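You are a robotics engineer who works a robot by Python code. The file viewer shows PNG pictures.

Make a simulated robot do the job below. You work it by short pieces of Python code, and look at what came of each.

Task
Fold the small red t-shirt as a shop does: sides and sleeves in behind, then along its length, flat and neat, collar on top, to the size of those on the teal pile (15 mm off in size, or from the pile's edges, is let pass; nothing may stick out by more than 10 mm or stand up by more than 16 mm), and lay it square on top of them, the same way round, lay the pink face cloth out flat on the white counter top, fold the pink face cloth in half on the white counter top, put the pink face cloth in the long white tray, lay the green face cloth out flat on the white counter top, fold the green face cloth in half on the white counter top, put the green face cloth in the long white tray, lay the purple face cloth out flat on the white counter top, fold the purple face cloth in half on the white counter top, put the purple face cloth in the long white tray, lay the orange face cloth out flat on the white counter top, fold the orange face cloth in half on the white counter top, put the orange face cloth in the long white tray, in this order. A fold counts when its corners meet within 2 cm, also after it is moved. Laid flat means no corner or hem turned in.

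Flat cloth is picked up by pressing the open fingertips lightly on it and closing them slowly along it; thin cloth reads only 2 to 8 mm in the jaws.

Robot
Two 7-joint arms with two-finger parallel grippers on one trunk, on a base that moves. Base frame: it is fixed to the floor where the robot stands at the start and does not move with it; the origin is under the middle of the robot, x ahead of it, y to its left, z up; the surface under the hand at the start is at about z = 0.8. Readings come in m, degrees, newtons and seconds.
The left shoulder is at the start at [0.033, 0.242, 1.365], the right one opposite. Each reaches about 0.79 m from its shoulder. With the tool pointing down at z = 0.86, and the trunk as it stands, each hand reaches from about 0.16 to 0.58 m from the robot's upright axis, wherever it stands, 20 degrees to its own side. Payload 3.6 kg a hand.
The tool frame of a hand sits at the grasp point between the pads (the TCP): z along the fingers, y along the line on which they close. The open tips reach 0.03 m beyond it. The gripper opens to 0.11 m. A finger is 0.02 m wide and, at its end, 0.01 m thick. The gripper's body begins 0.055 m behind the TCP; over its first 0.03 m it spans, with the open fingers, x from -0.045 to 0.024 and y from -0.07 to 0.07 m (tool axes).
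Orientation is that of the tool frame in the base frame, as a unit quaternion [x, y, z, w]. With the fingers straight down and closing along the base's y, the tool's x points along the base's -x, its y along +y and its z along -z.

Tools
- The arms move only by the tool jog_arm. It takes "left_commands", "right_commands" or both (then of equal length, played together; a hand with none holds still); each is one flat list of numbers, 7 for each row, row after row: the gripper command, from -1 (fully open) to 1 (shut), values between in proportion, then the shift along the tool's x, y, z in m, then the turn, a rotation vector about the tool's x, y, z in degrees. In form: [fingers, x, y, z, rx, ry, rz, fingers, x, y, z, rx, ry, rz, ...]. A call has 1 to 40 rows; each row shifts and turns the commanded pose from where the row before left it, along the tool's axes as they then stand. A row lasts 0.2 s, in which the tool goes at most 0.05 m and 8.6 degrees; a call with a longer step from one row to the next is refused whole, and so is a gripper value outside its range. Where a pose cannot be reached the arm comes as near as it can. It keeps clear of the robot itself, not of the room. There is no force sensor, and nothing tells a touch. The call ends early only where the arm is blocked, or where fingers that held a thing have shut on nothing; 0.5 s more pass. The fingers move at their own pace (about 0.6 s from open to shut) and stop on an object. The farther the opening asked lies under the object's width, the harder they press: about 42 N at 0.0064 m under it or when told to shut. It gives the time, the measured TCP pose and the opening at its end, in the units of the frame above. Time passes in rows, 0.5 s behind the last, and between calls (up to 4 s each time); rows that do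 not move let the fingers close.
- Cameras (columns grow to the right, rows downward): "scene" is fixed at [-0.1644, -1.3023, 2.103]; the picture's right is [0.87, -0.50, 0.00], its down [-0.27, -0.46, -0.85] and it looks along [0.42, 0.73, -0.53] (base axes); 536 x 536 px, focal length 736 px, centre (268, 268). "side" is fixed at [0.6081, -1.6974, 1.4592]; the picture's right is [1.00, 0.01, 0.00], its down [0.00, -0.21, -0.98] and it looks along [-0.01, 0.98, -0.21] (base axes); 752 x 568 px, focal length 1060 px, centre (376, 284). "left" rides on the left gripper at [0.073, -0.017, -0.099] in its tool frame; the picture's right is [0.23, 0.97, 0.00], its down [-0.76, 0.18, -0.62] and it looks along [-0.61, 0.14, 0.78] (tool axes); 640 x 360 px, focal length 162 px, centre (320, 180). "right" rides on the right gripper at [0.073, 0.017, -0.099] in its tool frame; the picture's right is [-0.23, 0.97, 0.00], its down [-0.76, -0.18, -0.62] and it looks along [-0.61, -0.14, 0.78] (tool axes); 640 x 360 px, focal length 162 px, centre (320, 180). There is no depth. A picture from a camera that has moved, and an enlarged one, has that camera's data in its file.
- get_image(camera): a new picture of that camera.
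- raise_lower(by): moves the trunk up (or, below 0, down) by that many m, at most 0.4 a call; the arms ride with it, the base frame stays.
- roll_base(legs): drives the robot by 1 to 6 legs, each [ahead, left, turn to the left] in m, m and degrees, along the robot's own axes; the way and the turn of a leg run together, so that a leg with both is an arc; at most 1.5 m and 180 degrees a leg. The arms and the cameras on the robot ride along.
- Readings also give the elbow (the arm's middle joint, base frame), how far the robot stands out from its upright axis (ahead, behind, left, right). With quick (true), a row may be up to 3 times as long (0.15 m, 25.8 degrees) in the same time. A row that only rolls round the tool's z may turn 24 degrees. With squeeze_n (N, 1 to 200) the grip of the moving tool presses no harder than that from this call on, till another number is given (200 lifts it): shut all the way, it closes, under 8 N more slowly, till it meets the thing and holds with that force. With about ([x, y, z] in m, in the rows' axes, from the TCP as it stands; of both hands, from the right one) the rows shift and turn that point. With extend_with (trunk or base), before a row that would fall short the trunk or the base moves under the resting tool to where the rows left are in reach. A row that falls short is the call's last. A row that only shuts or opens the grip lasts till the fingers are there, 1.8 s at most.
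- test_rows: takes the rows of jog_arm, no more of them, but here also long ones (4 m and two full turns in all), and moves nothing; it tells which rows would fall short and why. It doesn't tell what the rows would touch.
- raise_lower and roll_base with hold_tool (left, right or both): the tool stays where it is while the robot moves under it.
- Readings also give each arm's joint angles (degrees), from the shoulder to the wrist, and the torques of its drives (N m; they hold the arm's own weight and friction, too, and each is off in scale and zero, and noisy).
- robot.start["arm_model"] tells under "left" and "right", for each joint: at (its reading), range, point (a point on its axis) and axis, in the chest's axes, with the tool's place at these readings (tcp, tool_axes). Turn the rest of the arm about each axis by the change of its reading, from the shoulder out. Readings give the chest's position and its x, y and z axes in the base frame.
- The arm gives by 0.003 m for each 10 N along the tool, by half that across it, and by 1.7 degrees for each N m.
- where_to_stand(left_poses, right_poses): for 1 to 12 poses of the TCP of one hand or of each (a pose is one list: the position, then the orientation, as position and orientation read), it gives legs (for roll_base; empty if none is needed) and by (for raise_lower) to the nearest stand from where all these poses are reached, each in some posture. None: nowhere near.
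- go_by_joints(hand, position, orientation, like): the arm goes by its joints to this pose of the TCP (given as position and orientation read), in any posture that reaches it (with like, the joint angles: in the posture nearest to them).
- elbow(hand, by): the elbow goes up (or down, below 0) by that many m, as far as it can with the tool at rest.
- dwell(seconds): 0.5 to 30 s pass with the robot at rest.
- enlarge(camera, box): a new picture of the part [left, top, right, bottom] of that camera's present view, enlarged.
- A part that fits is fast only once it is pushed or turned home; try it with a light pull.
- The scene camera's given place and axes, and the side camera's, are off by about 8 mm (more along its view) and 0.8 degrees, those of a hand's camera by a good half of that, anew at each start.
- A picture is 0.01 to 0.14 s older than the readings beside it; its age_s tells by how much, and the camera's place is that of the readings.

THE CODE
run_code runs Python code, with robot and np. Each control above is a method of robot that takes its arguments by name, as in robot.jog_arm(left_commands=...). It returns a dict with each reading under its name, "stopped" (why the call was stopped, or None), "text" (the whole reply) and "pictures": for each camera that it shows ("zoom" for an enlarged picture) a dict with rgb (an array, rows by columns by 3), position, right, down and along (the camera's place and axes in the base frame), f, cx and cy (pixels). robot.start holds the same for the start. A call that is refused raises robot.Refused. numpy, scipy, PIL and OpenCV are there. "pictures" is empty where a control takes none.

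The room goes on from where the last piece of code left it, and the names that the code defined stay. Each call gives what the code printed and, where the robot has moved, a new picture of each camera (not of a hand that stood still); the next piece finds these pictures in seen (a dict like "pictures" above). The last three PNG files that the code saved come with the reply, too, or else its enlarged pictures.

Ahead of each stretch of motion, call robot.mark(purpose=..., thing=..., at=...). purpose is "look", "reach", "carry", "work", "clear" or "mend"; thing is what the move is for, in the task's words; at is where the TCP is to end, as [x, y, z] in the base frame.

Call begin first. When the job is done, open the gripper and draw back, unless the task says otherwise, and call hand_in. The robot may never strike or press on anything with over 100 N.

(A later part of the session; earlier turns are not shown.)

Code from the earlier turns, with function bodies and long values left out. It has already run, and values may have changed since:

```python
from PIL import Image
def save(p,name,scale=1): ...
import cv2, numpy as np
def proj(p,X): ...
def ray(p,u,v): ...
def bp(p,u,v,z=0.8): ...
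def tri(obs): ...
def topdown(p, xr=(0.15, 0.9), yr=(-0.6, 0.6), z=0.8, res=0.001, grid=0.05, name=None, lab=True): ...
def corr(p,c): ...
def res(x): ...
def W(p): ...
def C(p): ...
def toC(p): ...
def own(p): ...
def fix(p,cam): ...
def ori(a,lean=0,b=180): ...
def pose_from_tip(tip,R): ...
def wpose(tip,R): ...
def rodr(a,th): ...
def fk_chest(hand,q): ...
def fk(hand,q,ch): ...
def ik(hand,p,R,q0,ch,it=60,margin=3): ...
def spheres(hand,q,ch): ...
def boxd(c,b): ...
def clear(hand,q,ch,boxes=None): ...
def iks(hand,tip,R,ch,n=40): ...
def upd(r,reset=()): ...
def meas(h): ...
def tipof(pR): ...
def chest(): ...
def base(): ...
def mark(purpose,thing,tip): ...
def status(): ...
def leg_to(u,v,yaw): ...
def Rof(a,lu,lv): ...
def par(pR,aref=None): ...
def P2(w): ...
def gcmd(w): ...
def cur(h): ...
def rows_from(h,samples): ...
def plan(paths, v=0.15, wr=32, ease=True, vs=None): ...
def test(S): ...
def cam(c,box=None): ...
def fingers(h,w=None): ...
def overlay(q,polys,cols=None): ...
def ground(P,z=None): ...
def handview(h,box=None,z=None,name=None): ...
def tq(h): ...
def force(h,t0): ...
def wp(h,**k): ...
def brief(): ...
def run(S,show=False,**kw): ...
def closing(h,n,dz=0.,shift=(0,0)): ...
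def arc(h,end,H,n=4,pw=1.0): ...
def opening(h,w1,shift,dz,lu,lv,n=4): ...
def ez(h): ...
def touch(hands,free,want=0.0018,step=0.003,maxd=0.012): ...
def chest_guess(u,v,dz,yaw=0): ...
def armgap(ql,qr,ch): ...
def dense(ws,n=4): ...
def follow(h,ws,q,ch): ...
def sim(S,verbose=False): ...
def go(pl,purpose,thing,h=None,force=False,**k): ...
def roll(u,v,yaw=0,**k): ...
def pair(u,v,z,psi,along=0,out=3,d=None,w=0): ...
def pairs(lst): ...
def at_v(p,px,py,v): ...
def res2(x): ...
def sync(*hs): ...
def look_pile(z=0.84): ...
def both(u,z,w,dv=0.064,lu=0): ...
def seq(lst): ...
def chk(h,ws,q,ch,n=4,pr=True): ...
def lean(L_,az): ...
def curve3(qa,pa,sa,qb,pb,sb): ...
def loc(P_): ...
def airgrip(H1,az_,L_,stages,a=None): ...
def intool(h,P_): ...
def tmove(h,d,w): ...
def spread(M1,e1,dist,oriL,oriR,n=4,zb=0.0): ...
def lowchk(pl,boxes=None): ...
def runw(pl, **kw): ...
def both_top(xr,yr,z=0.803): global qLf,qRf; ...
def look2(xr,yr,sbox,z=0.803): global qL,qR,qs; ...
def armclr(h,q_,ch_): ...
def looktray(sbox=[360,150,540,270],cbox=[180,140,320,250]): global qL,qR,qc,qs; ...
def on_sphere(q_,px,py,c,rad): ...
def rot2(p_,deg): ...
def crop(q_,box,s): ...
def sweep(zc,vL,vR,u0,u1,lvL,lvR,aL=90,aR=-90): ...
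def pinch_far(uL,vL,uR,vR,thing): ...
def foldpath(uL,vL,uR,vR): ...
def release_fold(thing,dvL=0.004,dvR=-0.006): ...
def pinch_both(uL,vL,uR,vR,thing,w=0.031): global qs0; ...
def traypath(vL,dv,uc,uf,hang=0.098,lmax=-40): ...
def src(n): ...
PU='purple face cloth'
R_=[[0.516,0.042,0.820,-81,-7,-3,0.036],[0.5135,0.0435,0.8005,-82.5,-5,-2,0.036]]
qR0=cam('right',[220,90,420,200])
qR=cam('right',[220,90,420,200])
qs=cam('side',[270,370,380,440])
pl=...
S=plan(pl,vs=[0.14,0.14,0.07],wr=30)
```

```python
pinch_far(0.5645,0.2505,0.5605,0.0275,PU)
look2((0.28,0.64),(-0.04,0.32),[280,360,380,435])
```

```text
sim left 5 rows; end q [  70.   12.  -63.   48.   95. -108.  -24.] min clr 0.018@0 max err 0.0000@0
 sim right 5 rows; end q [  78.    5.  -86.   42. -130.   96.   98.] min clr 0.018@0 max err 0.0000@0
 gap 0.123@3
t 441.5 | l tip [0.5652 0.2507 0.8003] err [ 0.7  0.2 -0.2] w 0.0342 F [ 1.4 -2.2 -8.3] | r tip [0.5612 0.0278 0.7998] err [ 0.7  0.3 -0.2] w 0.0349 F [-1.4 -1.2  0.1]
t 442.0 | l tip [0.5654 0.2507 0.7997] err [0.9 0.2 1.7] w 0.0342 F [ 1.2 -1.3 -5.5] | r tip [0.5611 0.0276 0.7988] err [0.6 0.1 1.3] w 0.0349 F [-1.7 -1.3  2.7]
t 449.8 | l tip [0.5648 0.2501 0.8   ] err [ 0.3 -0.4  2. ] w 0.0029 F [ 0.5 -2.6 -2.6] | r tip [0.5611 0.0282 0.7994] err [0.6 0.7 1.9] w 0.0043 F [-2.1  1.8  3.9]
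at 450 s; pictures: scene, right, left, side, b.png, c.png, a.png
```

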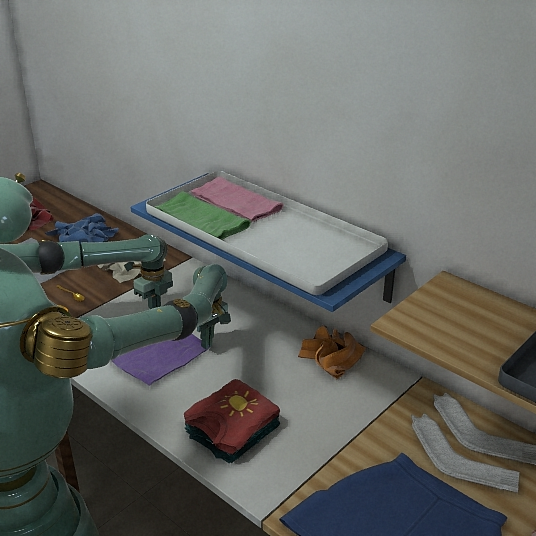

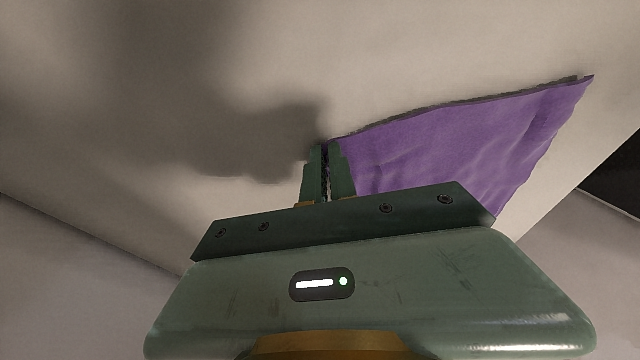

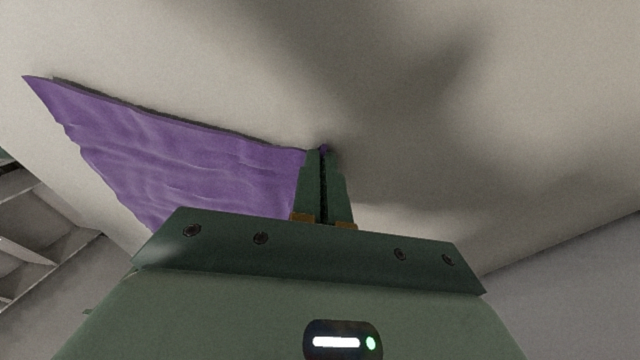

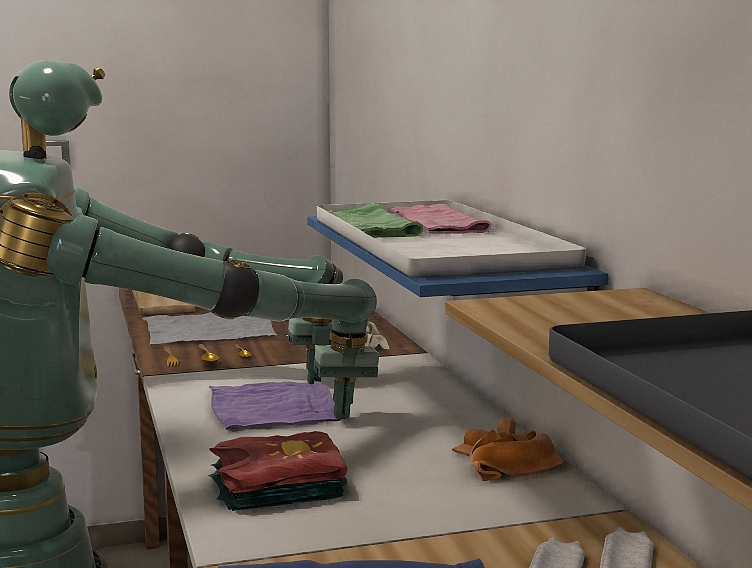

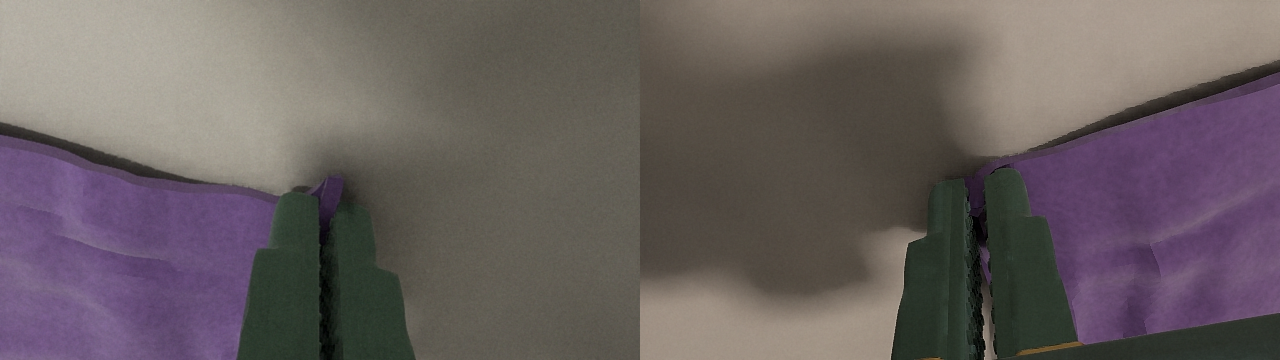

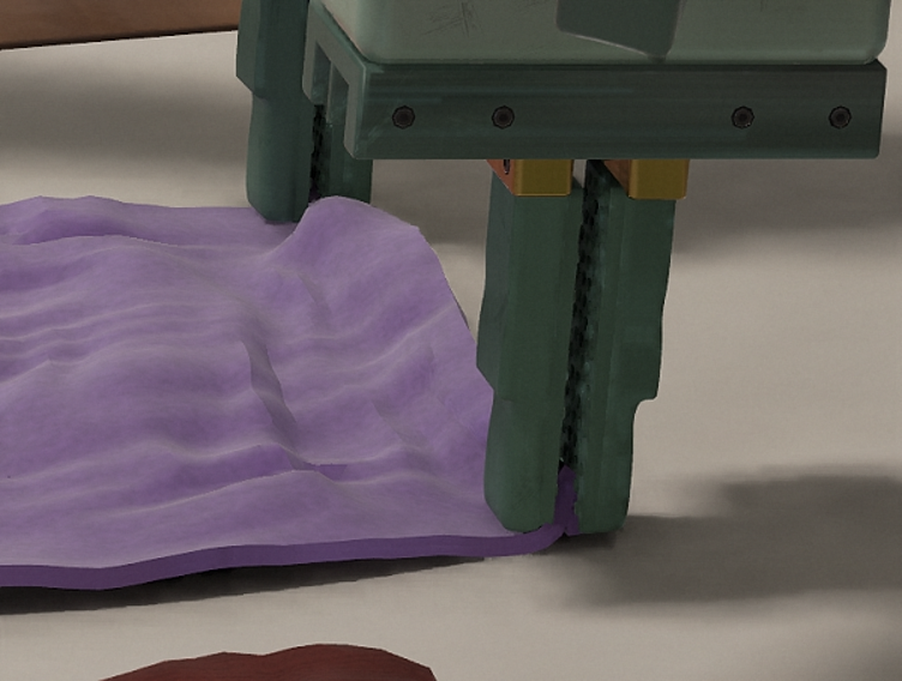

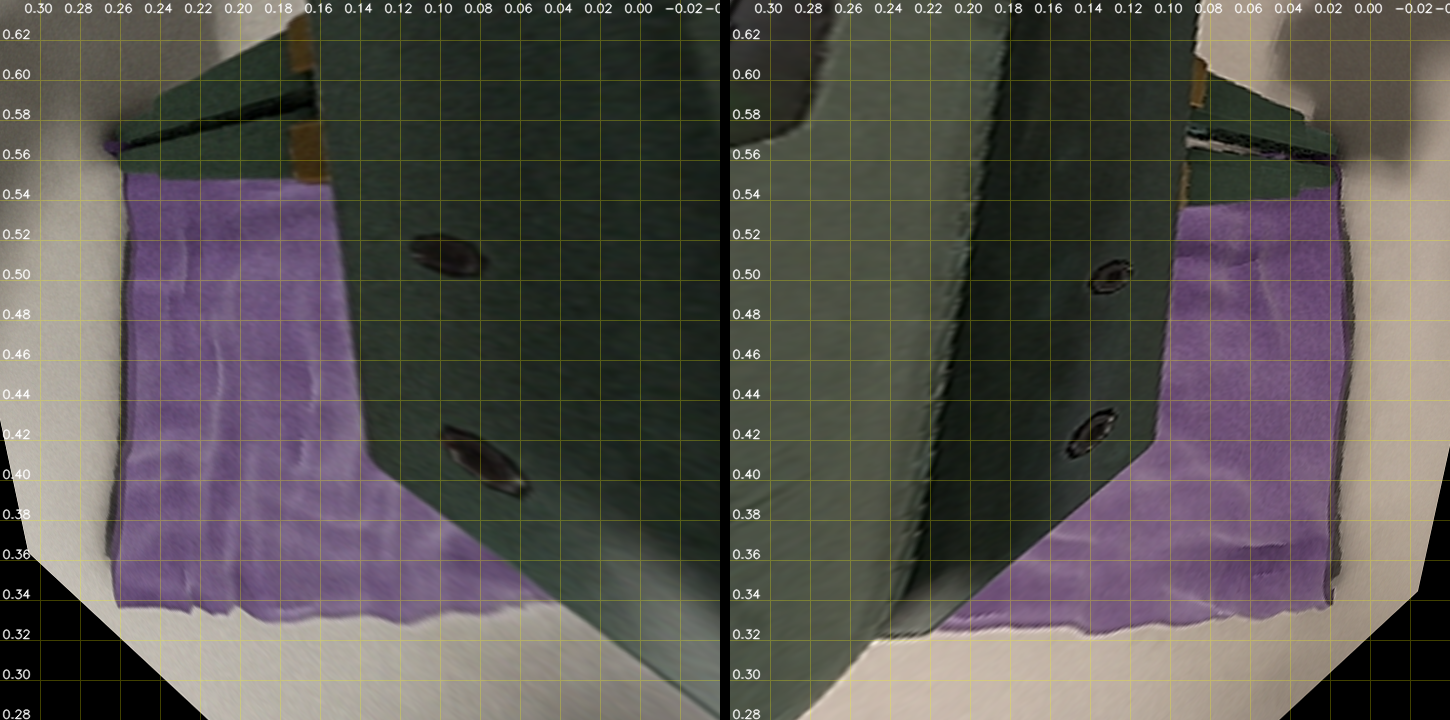

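```python
qs=cam('side',[195,370,285,438]); save(qs,'c.png',1.3)
qL=cam('left',[10,50,110,106]); qR=cam('right',[520,50,620,106]); Image.fromarray(np.hstack([qL['rgb'],qR['rgb']])).save('b.png')
```

```text
at 450 s; pictures: c.png, b.png
```

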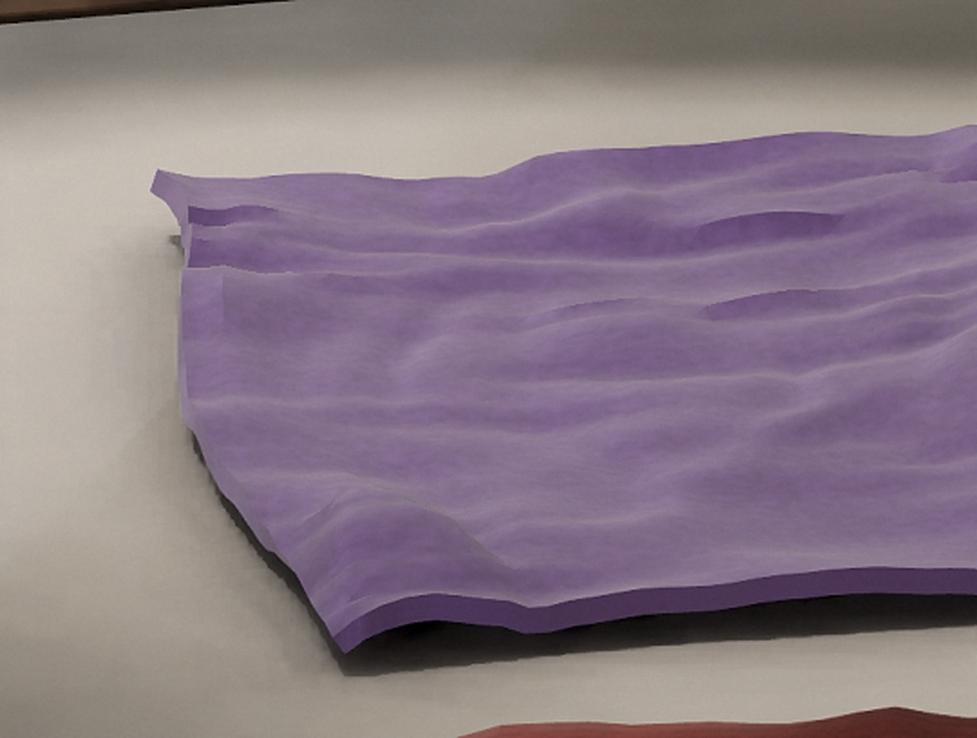

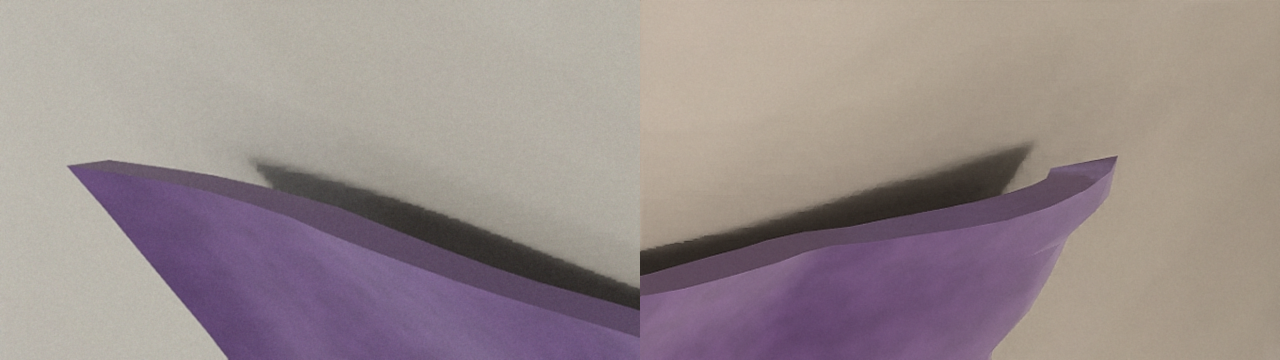

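```python
print(tri([(qs,154/1.3,180/1.3),(qL,88,163)])); print(tri([(qs,338/1.3,642/1.3),(qR,1085-640,163)]))
```

```text
(array([0.3485, 0.2647, 0.8069]), [np.float64(0.0012), np.float64(0.0012)])
(array([0.3446, 0.0172, 0.8028]), [np.float64(0.0017), np.float64(0.0017)])
at 450 s; pictures: none, as the robot has not moved
```

```python
pl=foldpath(0.389,0.2520,0.385,0.0290)
S=plan(pl,vs=[0.05,0.10,0.12,0.12,0.12,0.09,0.05],wr=30); sim(S); r=test(S); lowchk(pl)
mark('work',PU,pl['left'][-1][:3]); run(S)
look2((0.28,0.54),(-0.04,0.32),[195,360,315,450])
```

```text
sim left 16 rows; end q [  56.   39.  -72.  117.   86. -110.   17.] min clr 0.025@2 max err 0.0000@0
 sim right 16 rows; end q [  73.   29.  -93.  113. -154.   99.  146.] min clr 0.026@2 max err 0.0000@0
 gap 0.122@7
 test: every row is in reach
left low clr {'pile': 0.367, 'orange': 0.353}
right low clr {'pile': 0.101, 'orange': 0.135}
t 453.4 | l tip [0.3897 0.251  0.8153] err [ 0.7 -1.  -0.7] w 0.0029 F [ 5.7 -6.5 -3.1] | r tip [0.3862 0.0289 0.8155] err [ 1.2 -0.1 -0.5] w 0.0040 F [1.9 1.5 5.2]
at 453 s; pictures: scene, right, left, side, b.png, c.png, a.png
```

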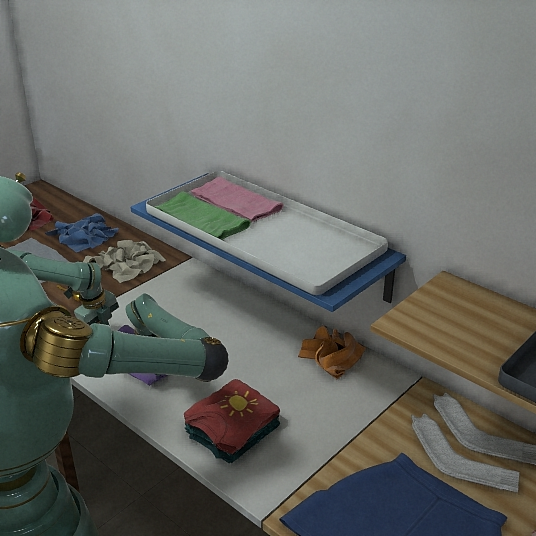

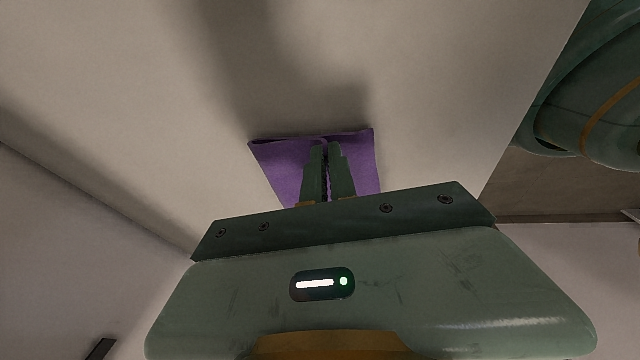

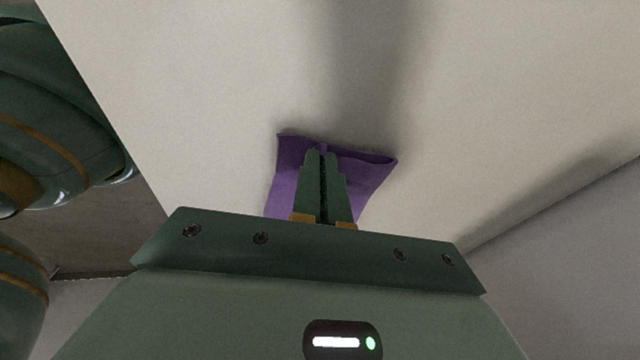

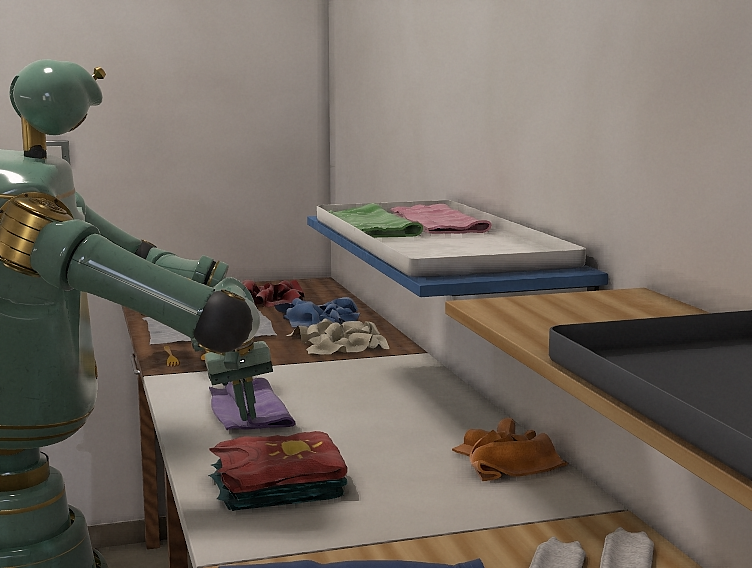

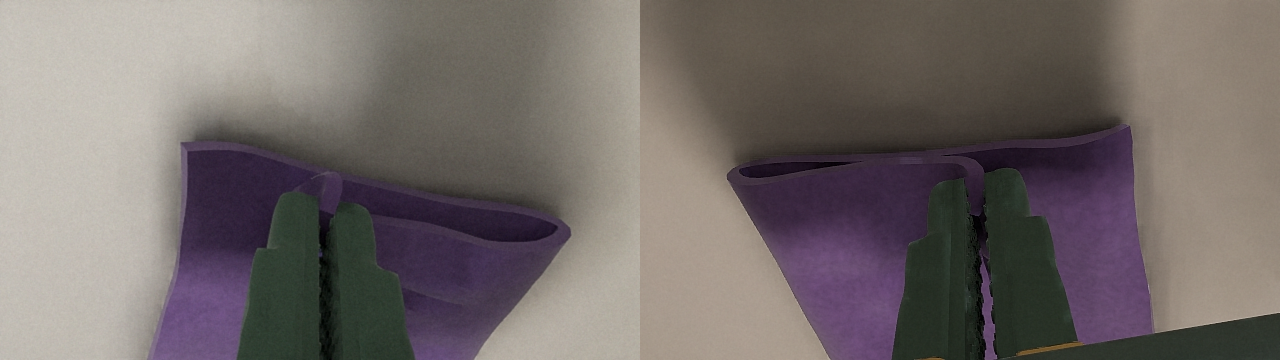

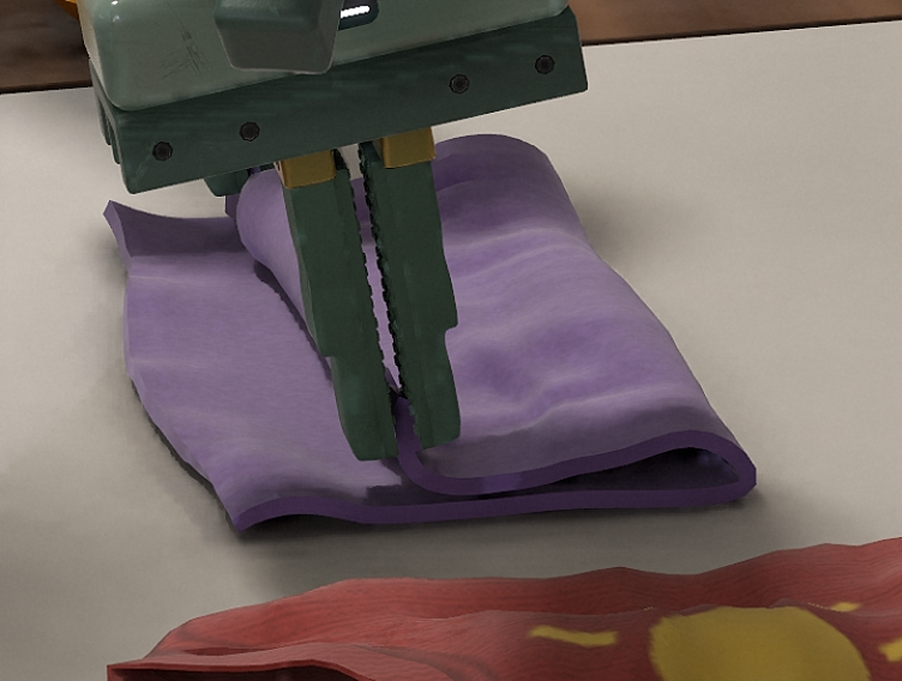

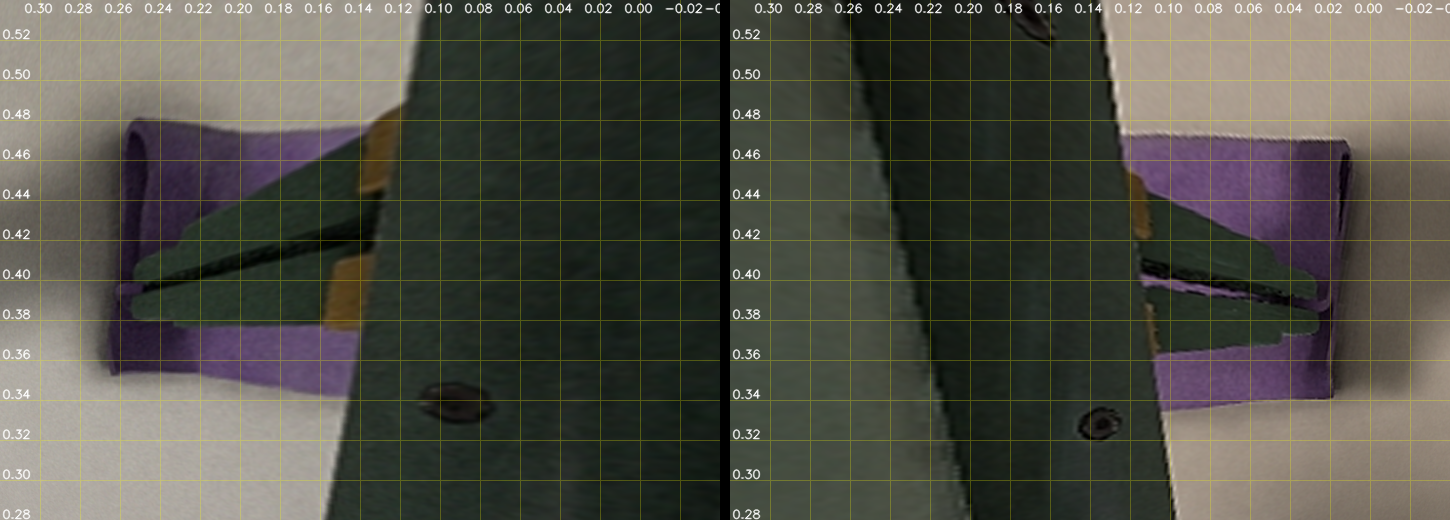

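```python
qs=cam('side',[215,375,275,430]); save(qs,'c.png',1.5)
qL=cam('left',[270,130,380,230]); save(qL,'a.png',1.8)
qR=cam('right',[270,120,380,215]); save(qR,'b.png',1.8)
```

```text
at 453 s; pictures: c.png, a.png, b.png
```

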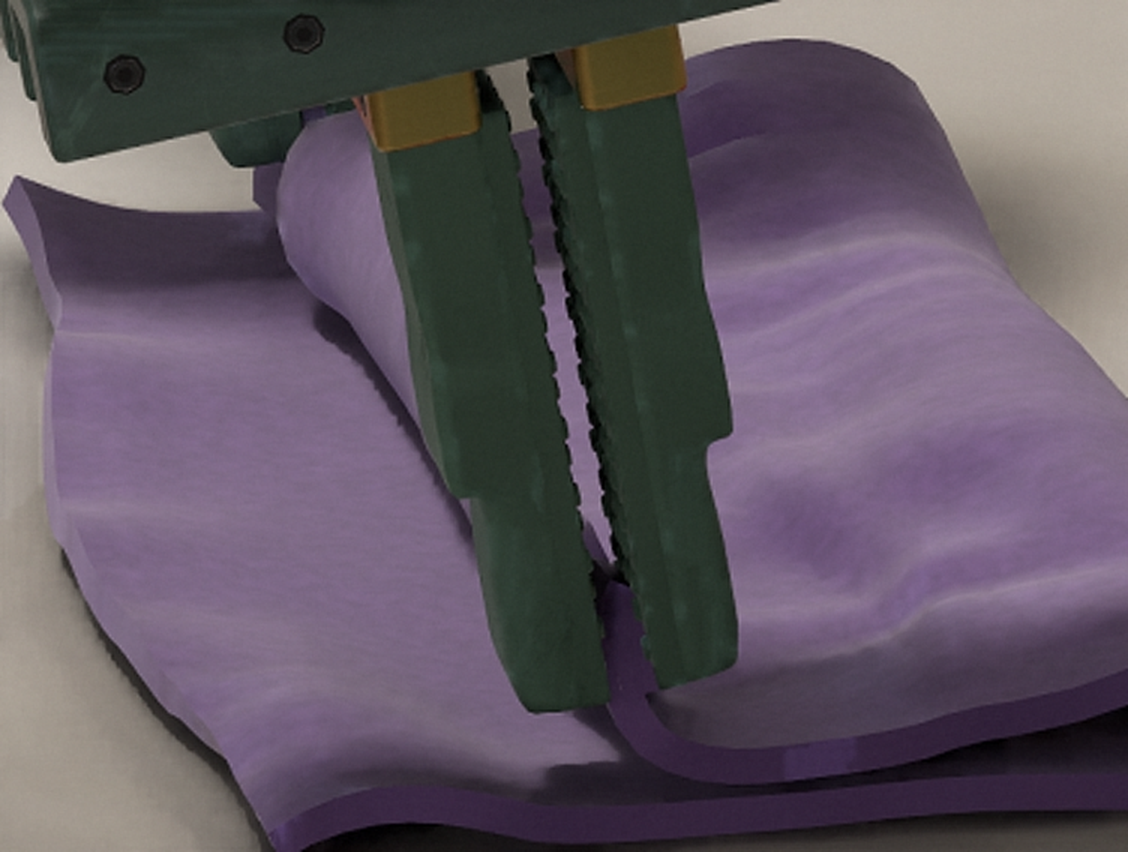

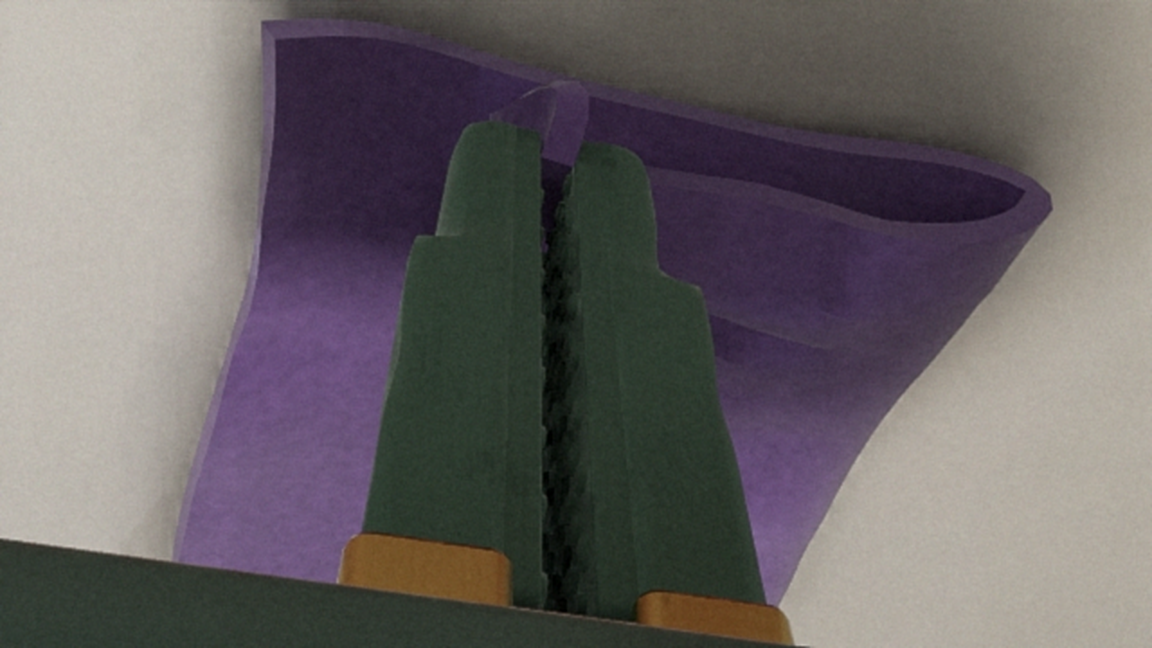

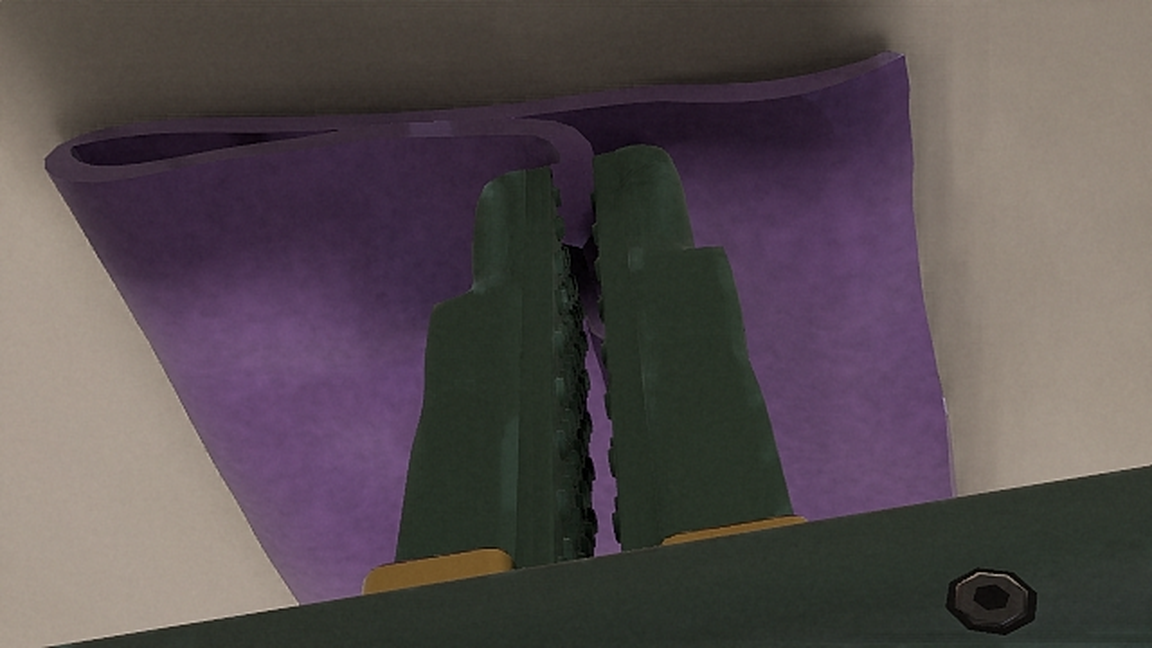

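```python
release_fold(PU)
look2((0.28,0.54),(-0.04,0.32),[195,360,315,450])
```

```text
sim left 11 rows; end q [  57.   41.  -73.  123.   89. -113.   22.] min clr 0.163@2 max err 0.0000@0
 sim right 11 rows; end q [  74.   30.  -93.  118. -154.  102.  148.] min clr 0.166@2 max err 0.0000@0
 gap 0.123@10
t 456.0 | l tip [0.3679 0.2518 0.8295] err [ 0.9 -0.2 -0.5] w 0.0313 F [ 6.8 -6.  -3.9] | r tip [0.3643 0.0286 0.8295] err [ 1.3 -0.4 -0.5] w 0.0310 F [ 2.1 -0.7  6.1]
at 456 s; pictures: scene, right, left, side, b.png, c.png, a.png
```

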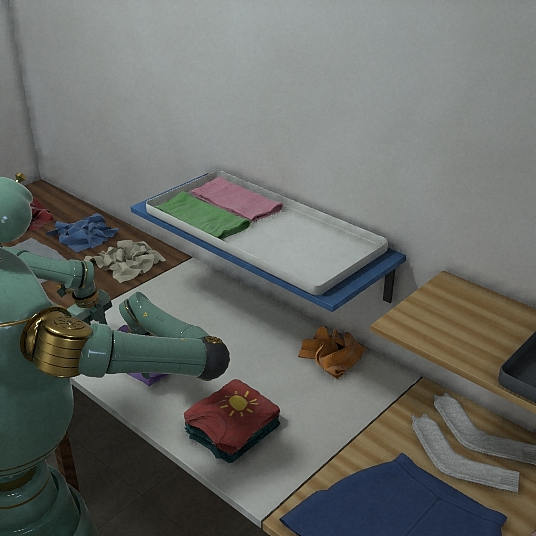

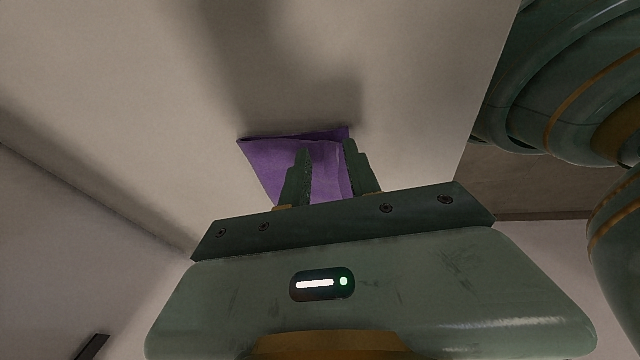

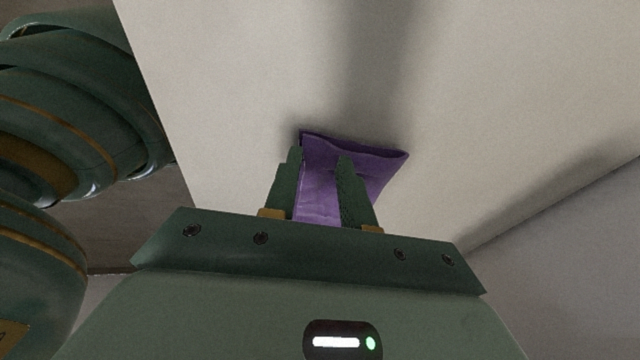

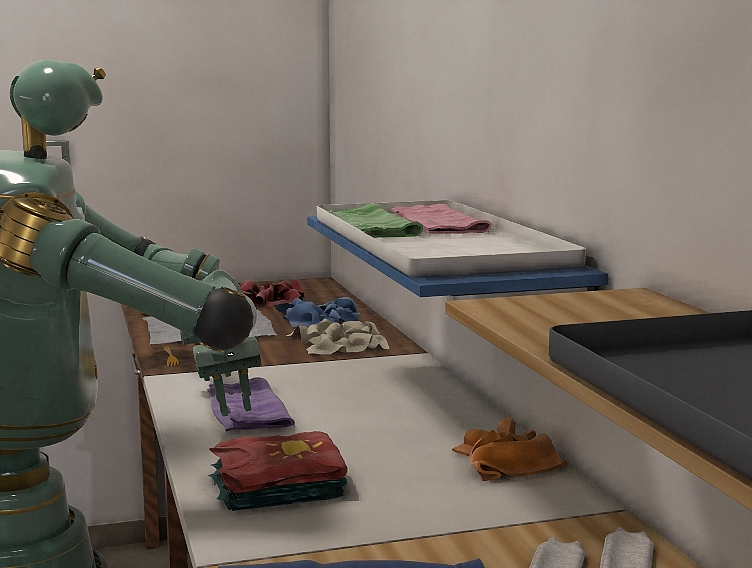

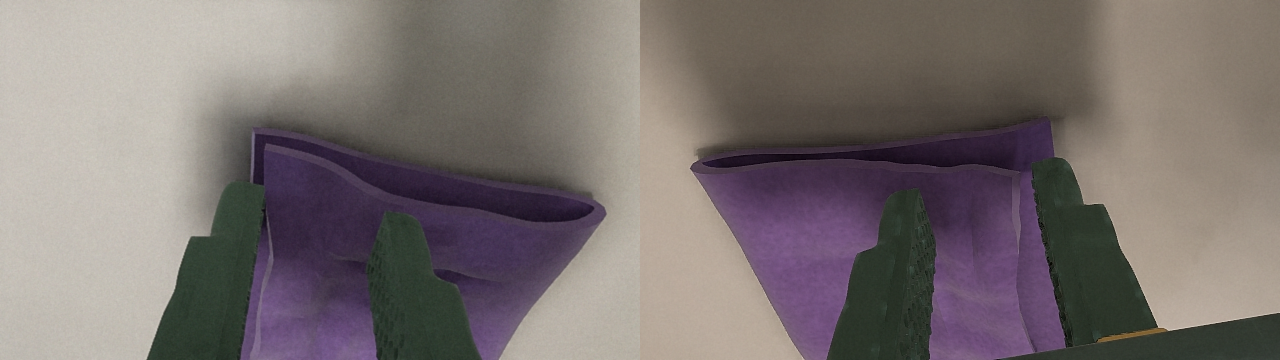

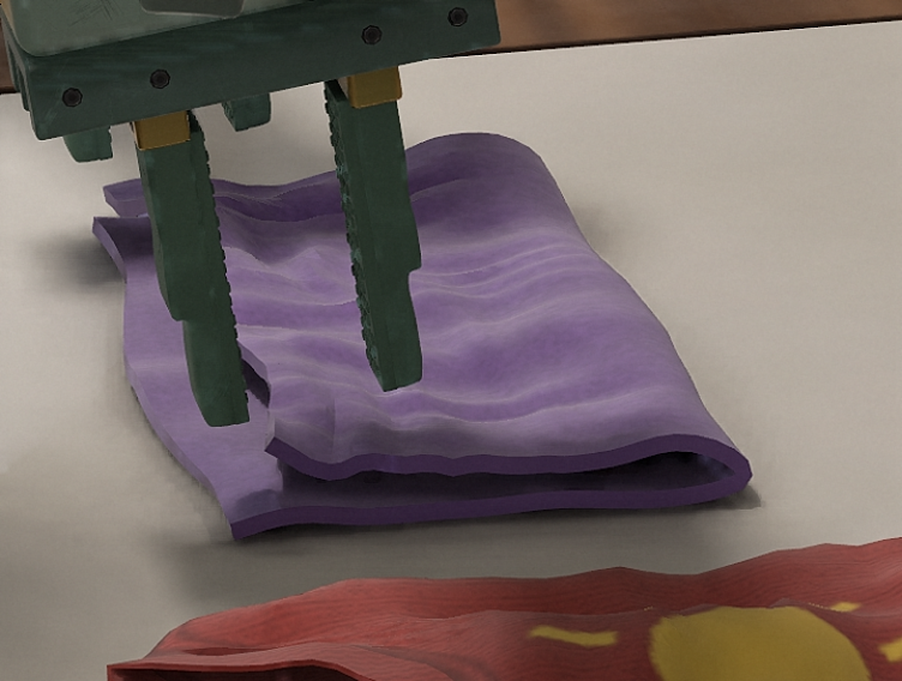

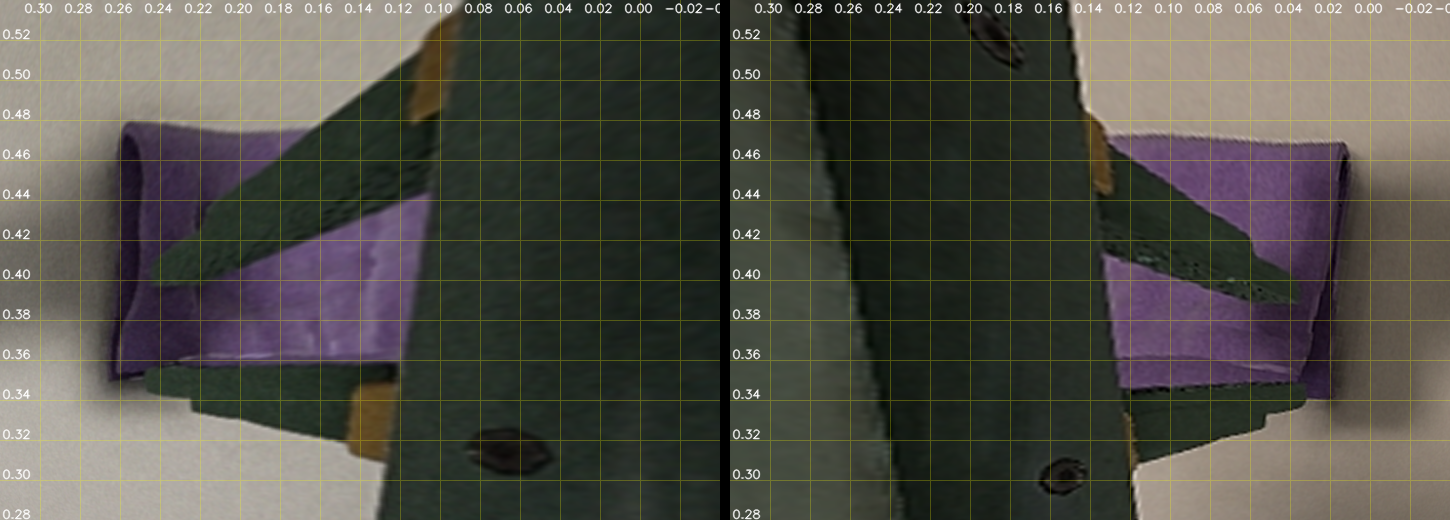

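```python
def pairm(ls,lt,lbs,lb,rs,rt,rbs,rb,s=1.2):
    out=[]
    for n,sp,q_,hp in (('Lt',ls,qL,lt),('Lb',lbs,qL,lb),('Rt',rs,qR,rt),('Rb',rbs,qR,rb)):
        X,e=tri([(qs,sp[0]/s,sp[1]/s),(q_,hp[0]-(640 if n[0]=='R' else 0),hp[1])]); out.append(X); print(n,np.round(X,4),float(e[0]))
    print('left',np.round(out[0]-out[1],4),np.linalg.norm(out[0]-out[1]).round(4),'right',np.round(out[2]-out[3],4),np.linalg.norm(out[2]-out[3]).round(4)); return out
P4=pairm((105,192),(266,148),(94,224),(254,130),(268,447),(1017,175),(233,531),(1048,120))
```

```text
Lt [0.351  0.2638 0.8093] 0.0023
Lb [0.3478 0.2646 0.8003] 0.0022
Rt [0.3541 0.0294 0.815 ] 0.0017
Rb [0.3435 0.0209 0.7978] 0.0021
left [ 0.0033 -0.0007  0.009 ] 0.0096 right [0.0106 0.0084 0.0172] 0.0219
at 456 s; pictures: none, as the robot has not moved
```

```python
R_=[[0.353,0.039,0.823,-90,-3,-2,0.031],[0.349,0.039,0.811,-90,0,-1,0.031],[0.342,0.033,0.806,-90,0,0,0.031],[0.339,0.031,0.8025,-90,0,0,0.031],[0.339,0.031,0.8025,-90,0,0,0.031],[0.341,0.031,0.814,-90,-2,-1,0.031],[0.352,0.031,0.827,-90,-8,-2,0.031]]
S=plan({'right':R_},vs=[0.05,0.035,0.025,0.015,0.01,0.04,0.05],wr=30); sim(S)
mark('work',PU,R_[3][:3]); run(S); upd(robot.dwell(seconds=0.5))
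look2((0.28,0.54),(-0.04,0.32),[195,360,315,450])
```

```text
sim right 13 rows; end q [  74.   30.  -94.  120. -157.  103.  150.] min clr 0.178@3 max err 0.0000@0
 gap 0.108@4
t 459.3 | l tip [0.3679 0.252  0.8294] err [ 0.9  0.  -0.6] w 0.0313 F [ 6.5 -5.4 -4.4] | r tip [0.3529 0.0311 0.8263] err [ 0.9  0.1 -0.7] w 0.0310 F [ 2.8 -1.4  5.9]
at 460 s; pictures: scene, right, side, b.png, c.png, a.png
```

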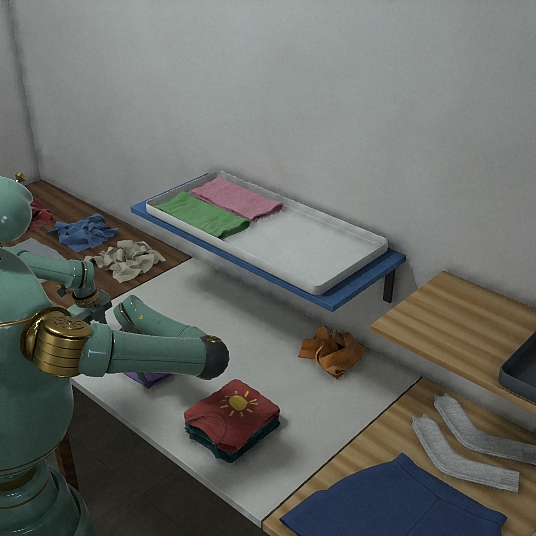

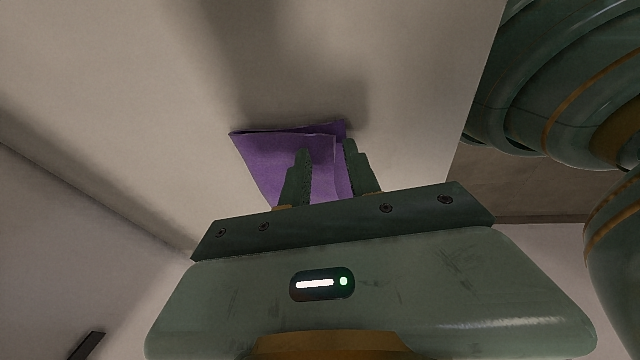

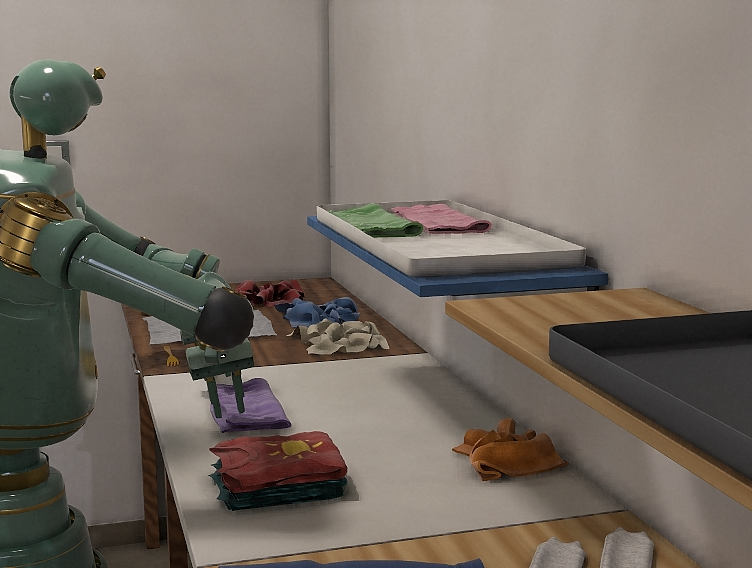

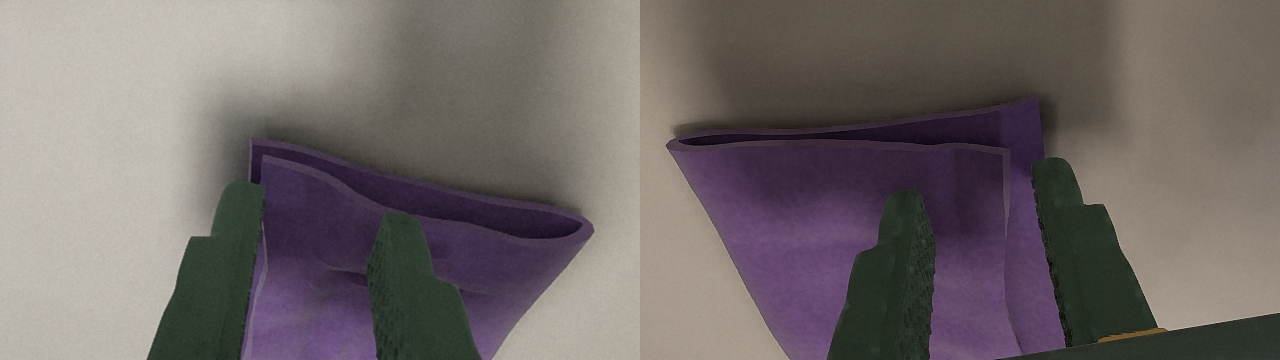

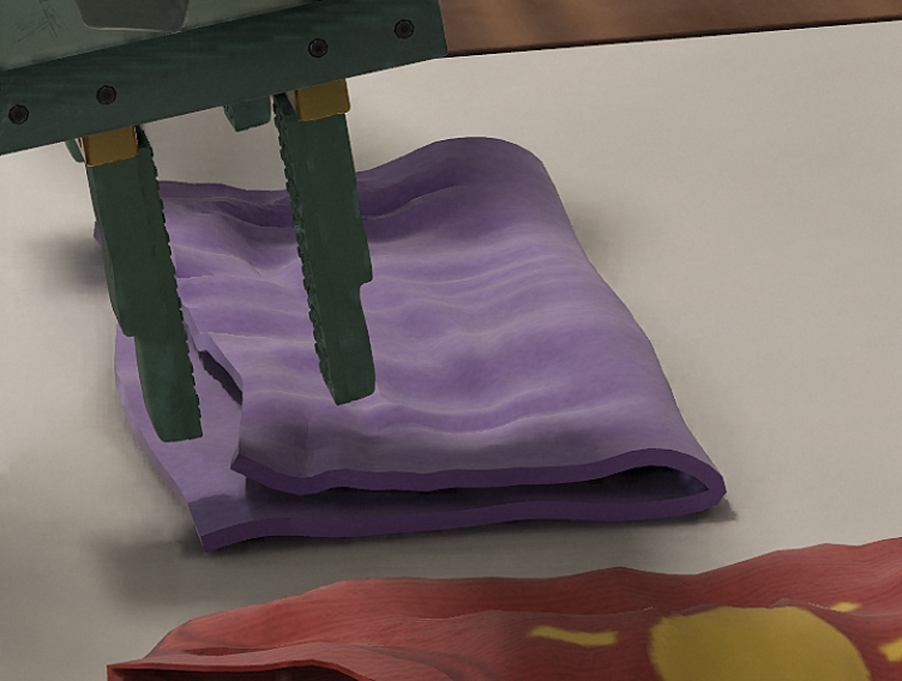

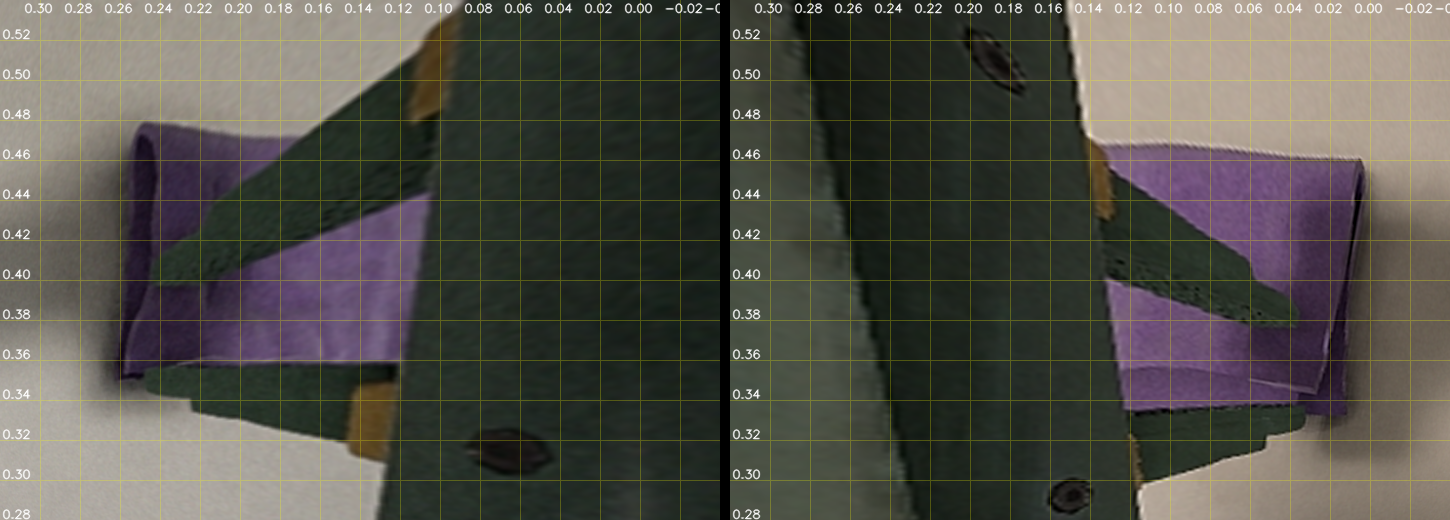

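```python
P4=pairm((105,196),(263,158),(94,228),(251,141),(234,463),(1006,151),(204,543),(1037,99))
qs=cam('side',[210,405,255,439]); save(qs,'c.png',1.4)
qR=cam('right',[310,108,370,142]); save(qR,'b.png',1.6)
```

```text
Lt [0.3506 0.2606 0.8092] 0.0024
Lb [0.3473 0.261  0.8003] 0.0022
Rt [0.3447 0.0218 0.8144] 0.0017
Rb [0.3353 0.0144 0.7978] 0.0023
left [ 0.0033 -0.0004  0.0089] 0.0095 right [0.0094 0.0074 0.0166] 0.0205
at 460 s; pictures: c.png, b.png
```

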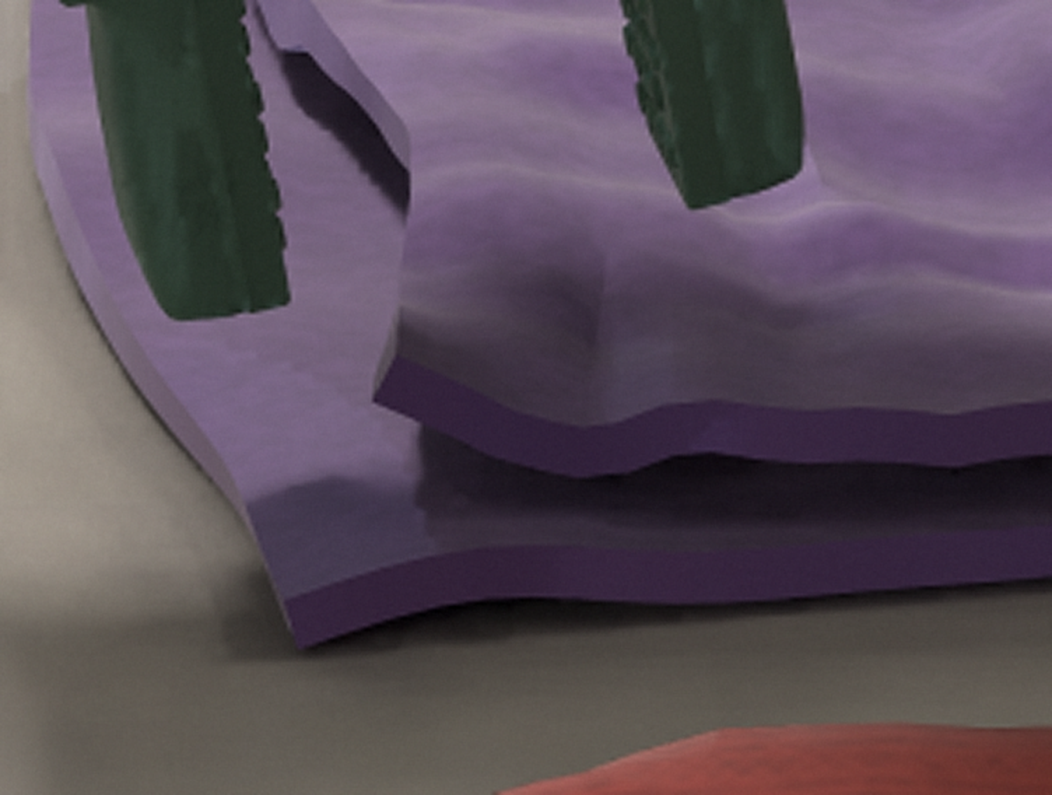

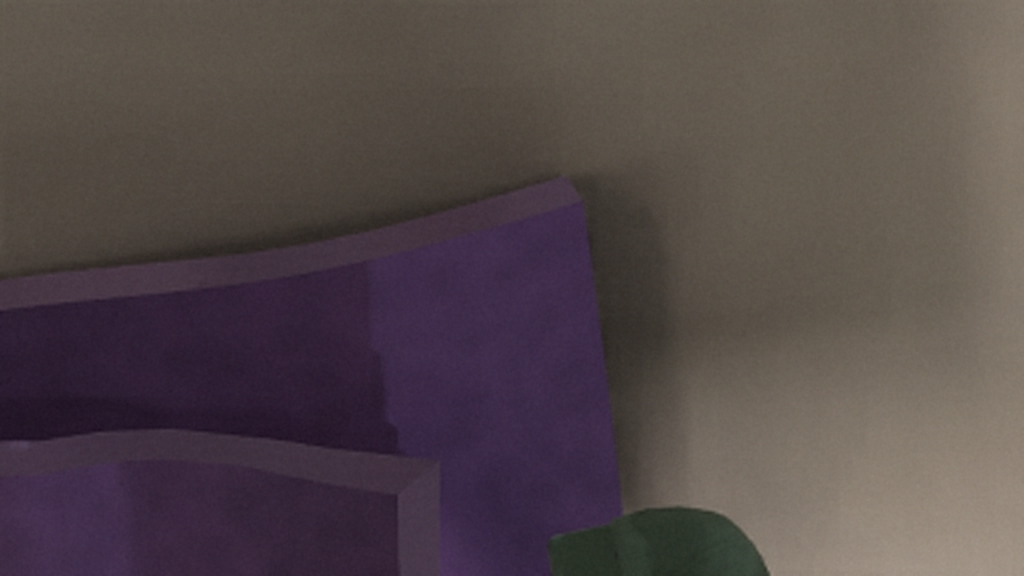

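```python
R_=[[0.348,0.030,0.812,-90,-10,-1,0.031],[0.348,0.030,0.8015,-90,-10,-1,0.031]]
S=plan({'right':R_},vs=[0.04,0.025],wr=30); sim(S); mark('work',PU,[0.342,0.030,0.8015]); run(S)
qs0=cam('side',[210,405,255,439])
S={'right':np.array([[0.3465,0.0295,0.8013,-90,-11,-1,0.027],[0.3445,0.029,0.8011,-90,-12,-1,0.023],[0.3425,0.0285,0.8010,-90,-13,-1,0.019],[0.3425,0.0285,0.8010,-90,-13,-1,0.019]])}
run(S)
qs=cam('side',[210,405,255,439]); Image.fromarray(np.hstack([qs0['rgb'],qs['rgb']])).save('c.png')
qR=cam('right',[300,120,370,160]); save(qR,'b.png',1.6)
```

```text
sim right 6 rows; end q [  72.   29.  -98.  119. -161.  101.  153.] min clr 0.200@0 max err 0.0000@0
 gap 0.119@1
t 461.6 | l tip [0.3677 0.2519 0.8295] err [ 0.7 -0.1 -0.5] w 0.0313 F [ 6.9 -5.5 -3.5] | r tip [0.3499 0.03   0.8033] err [ 1.9 -0.   1.8] w 0.0302 F [ 4.2 -3.1 11.2]
t 462.7 | l tip [0.3676 0.252  0.8295] err [ 0.6  0.  -0.5] w 0.0313 F [ 6.8 -6.7 -4.9] | r tip [0.3444 0.029  0.8026] err [1.9 0.5 1.6] w 0.0176 F [ 6.2 -2.4 13.5]
at 463 s; pictures: scene, right, side, c.png, b.png
```

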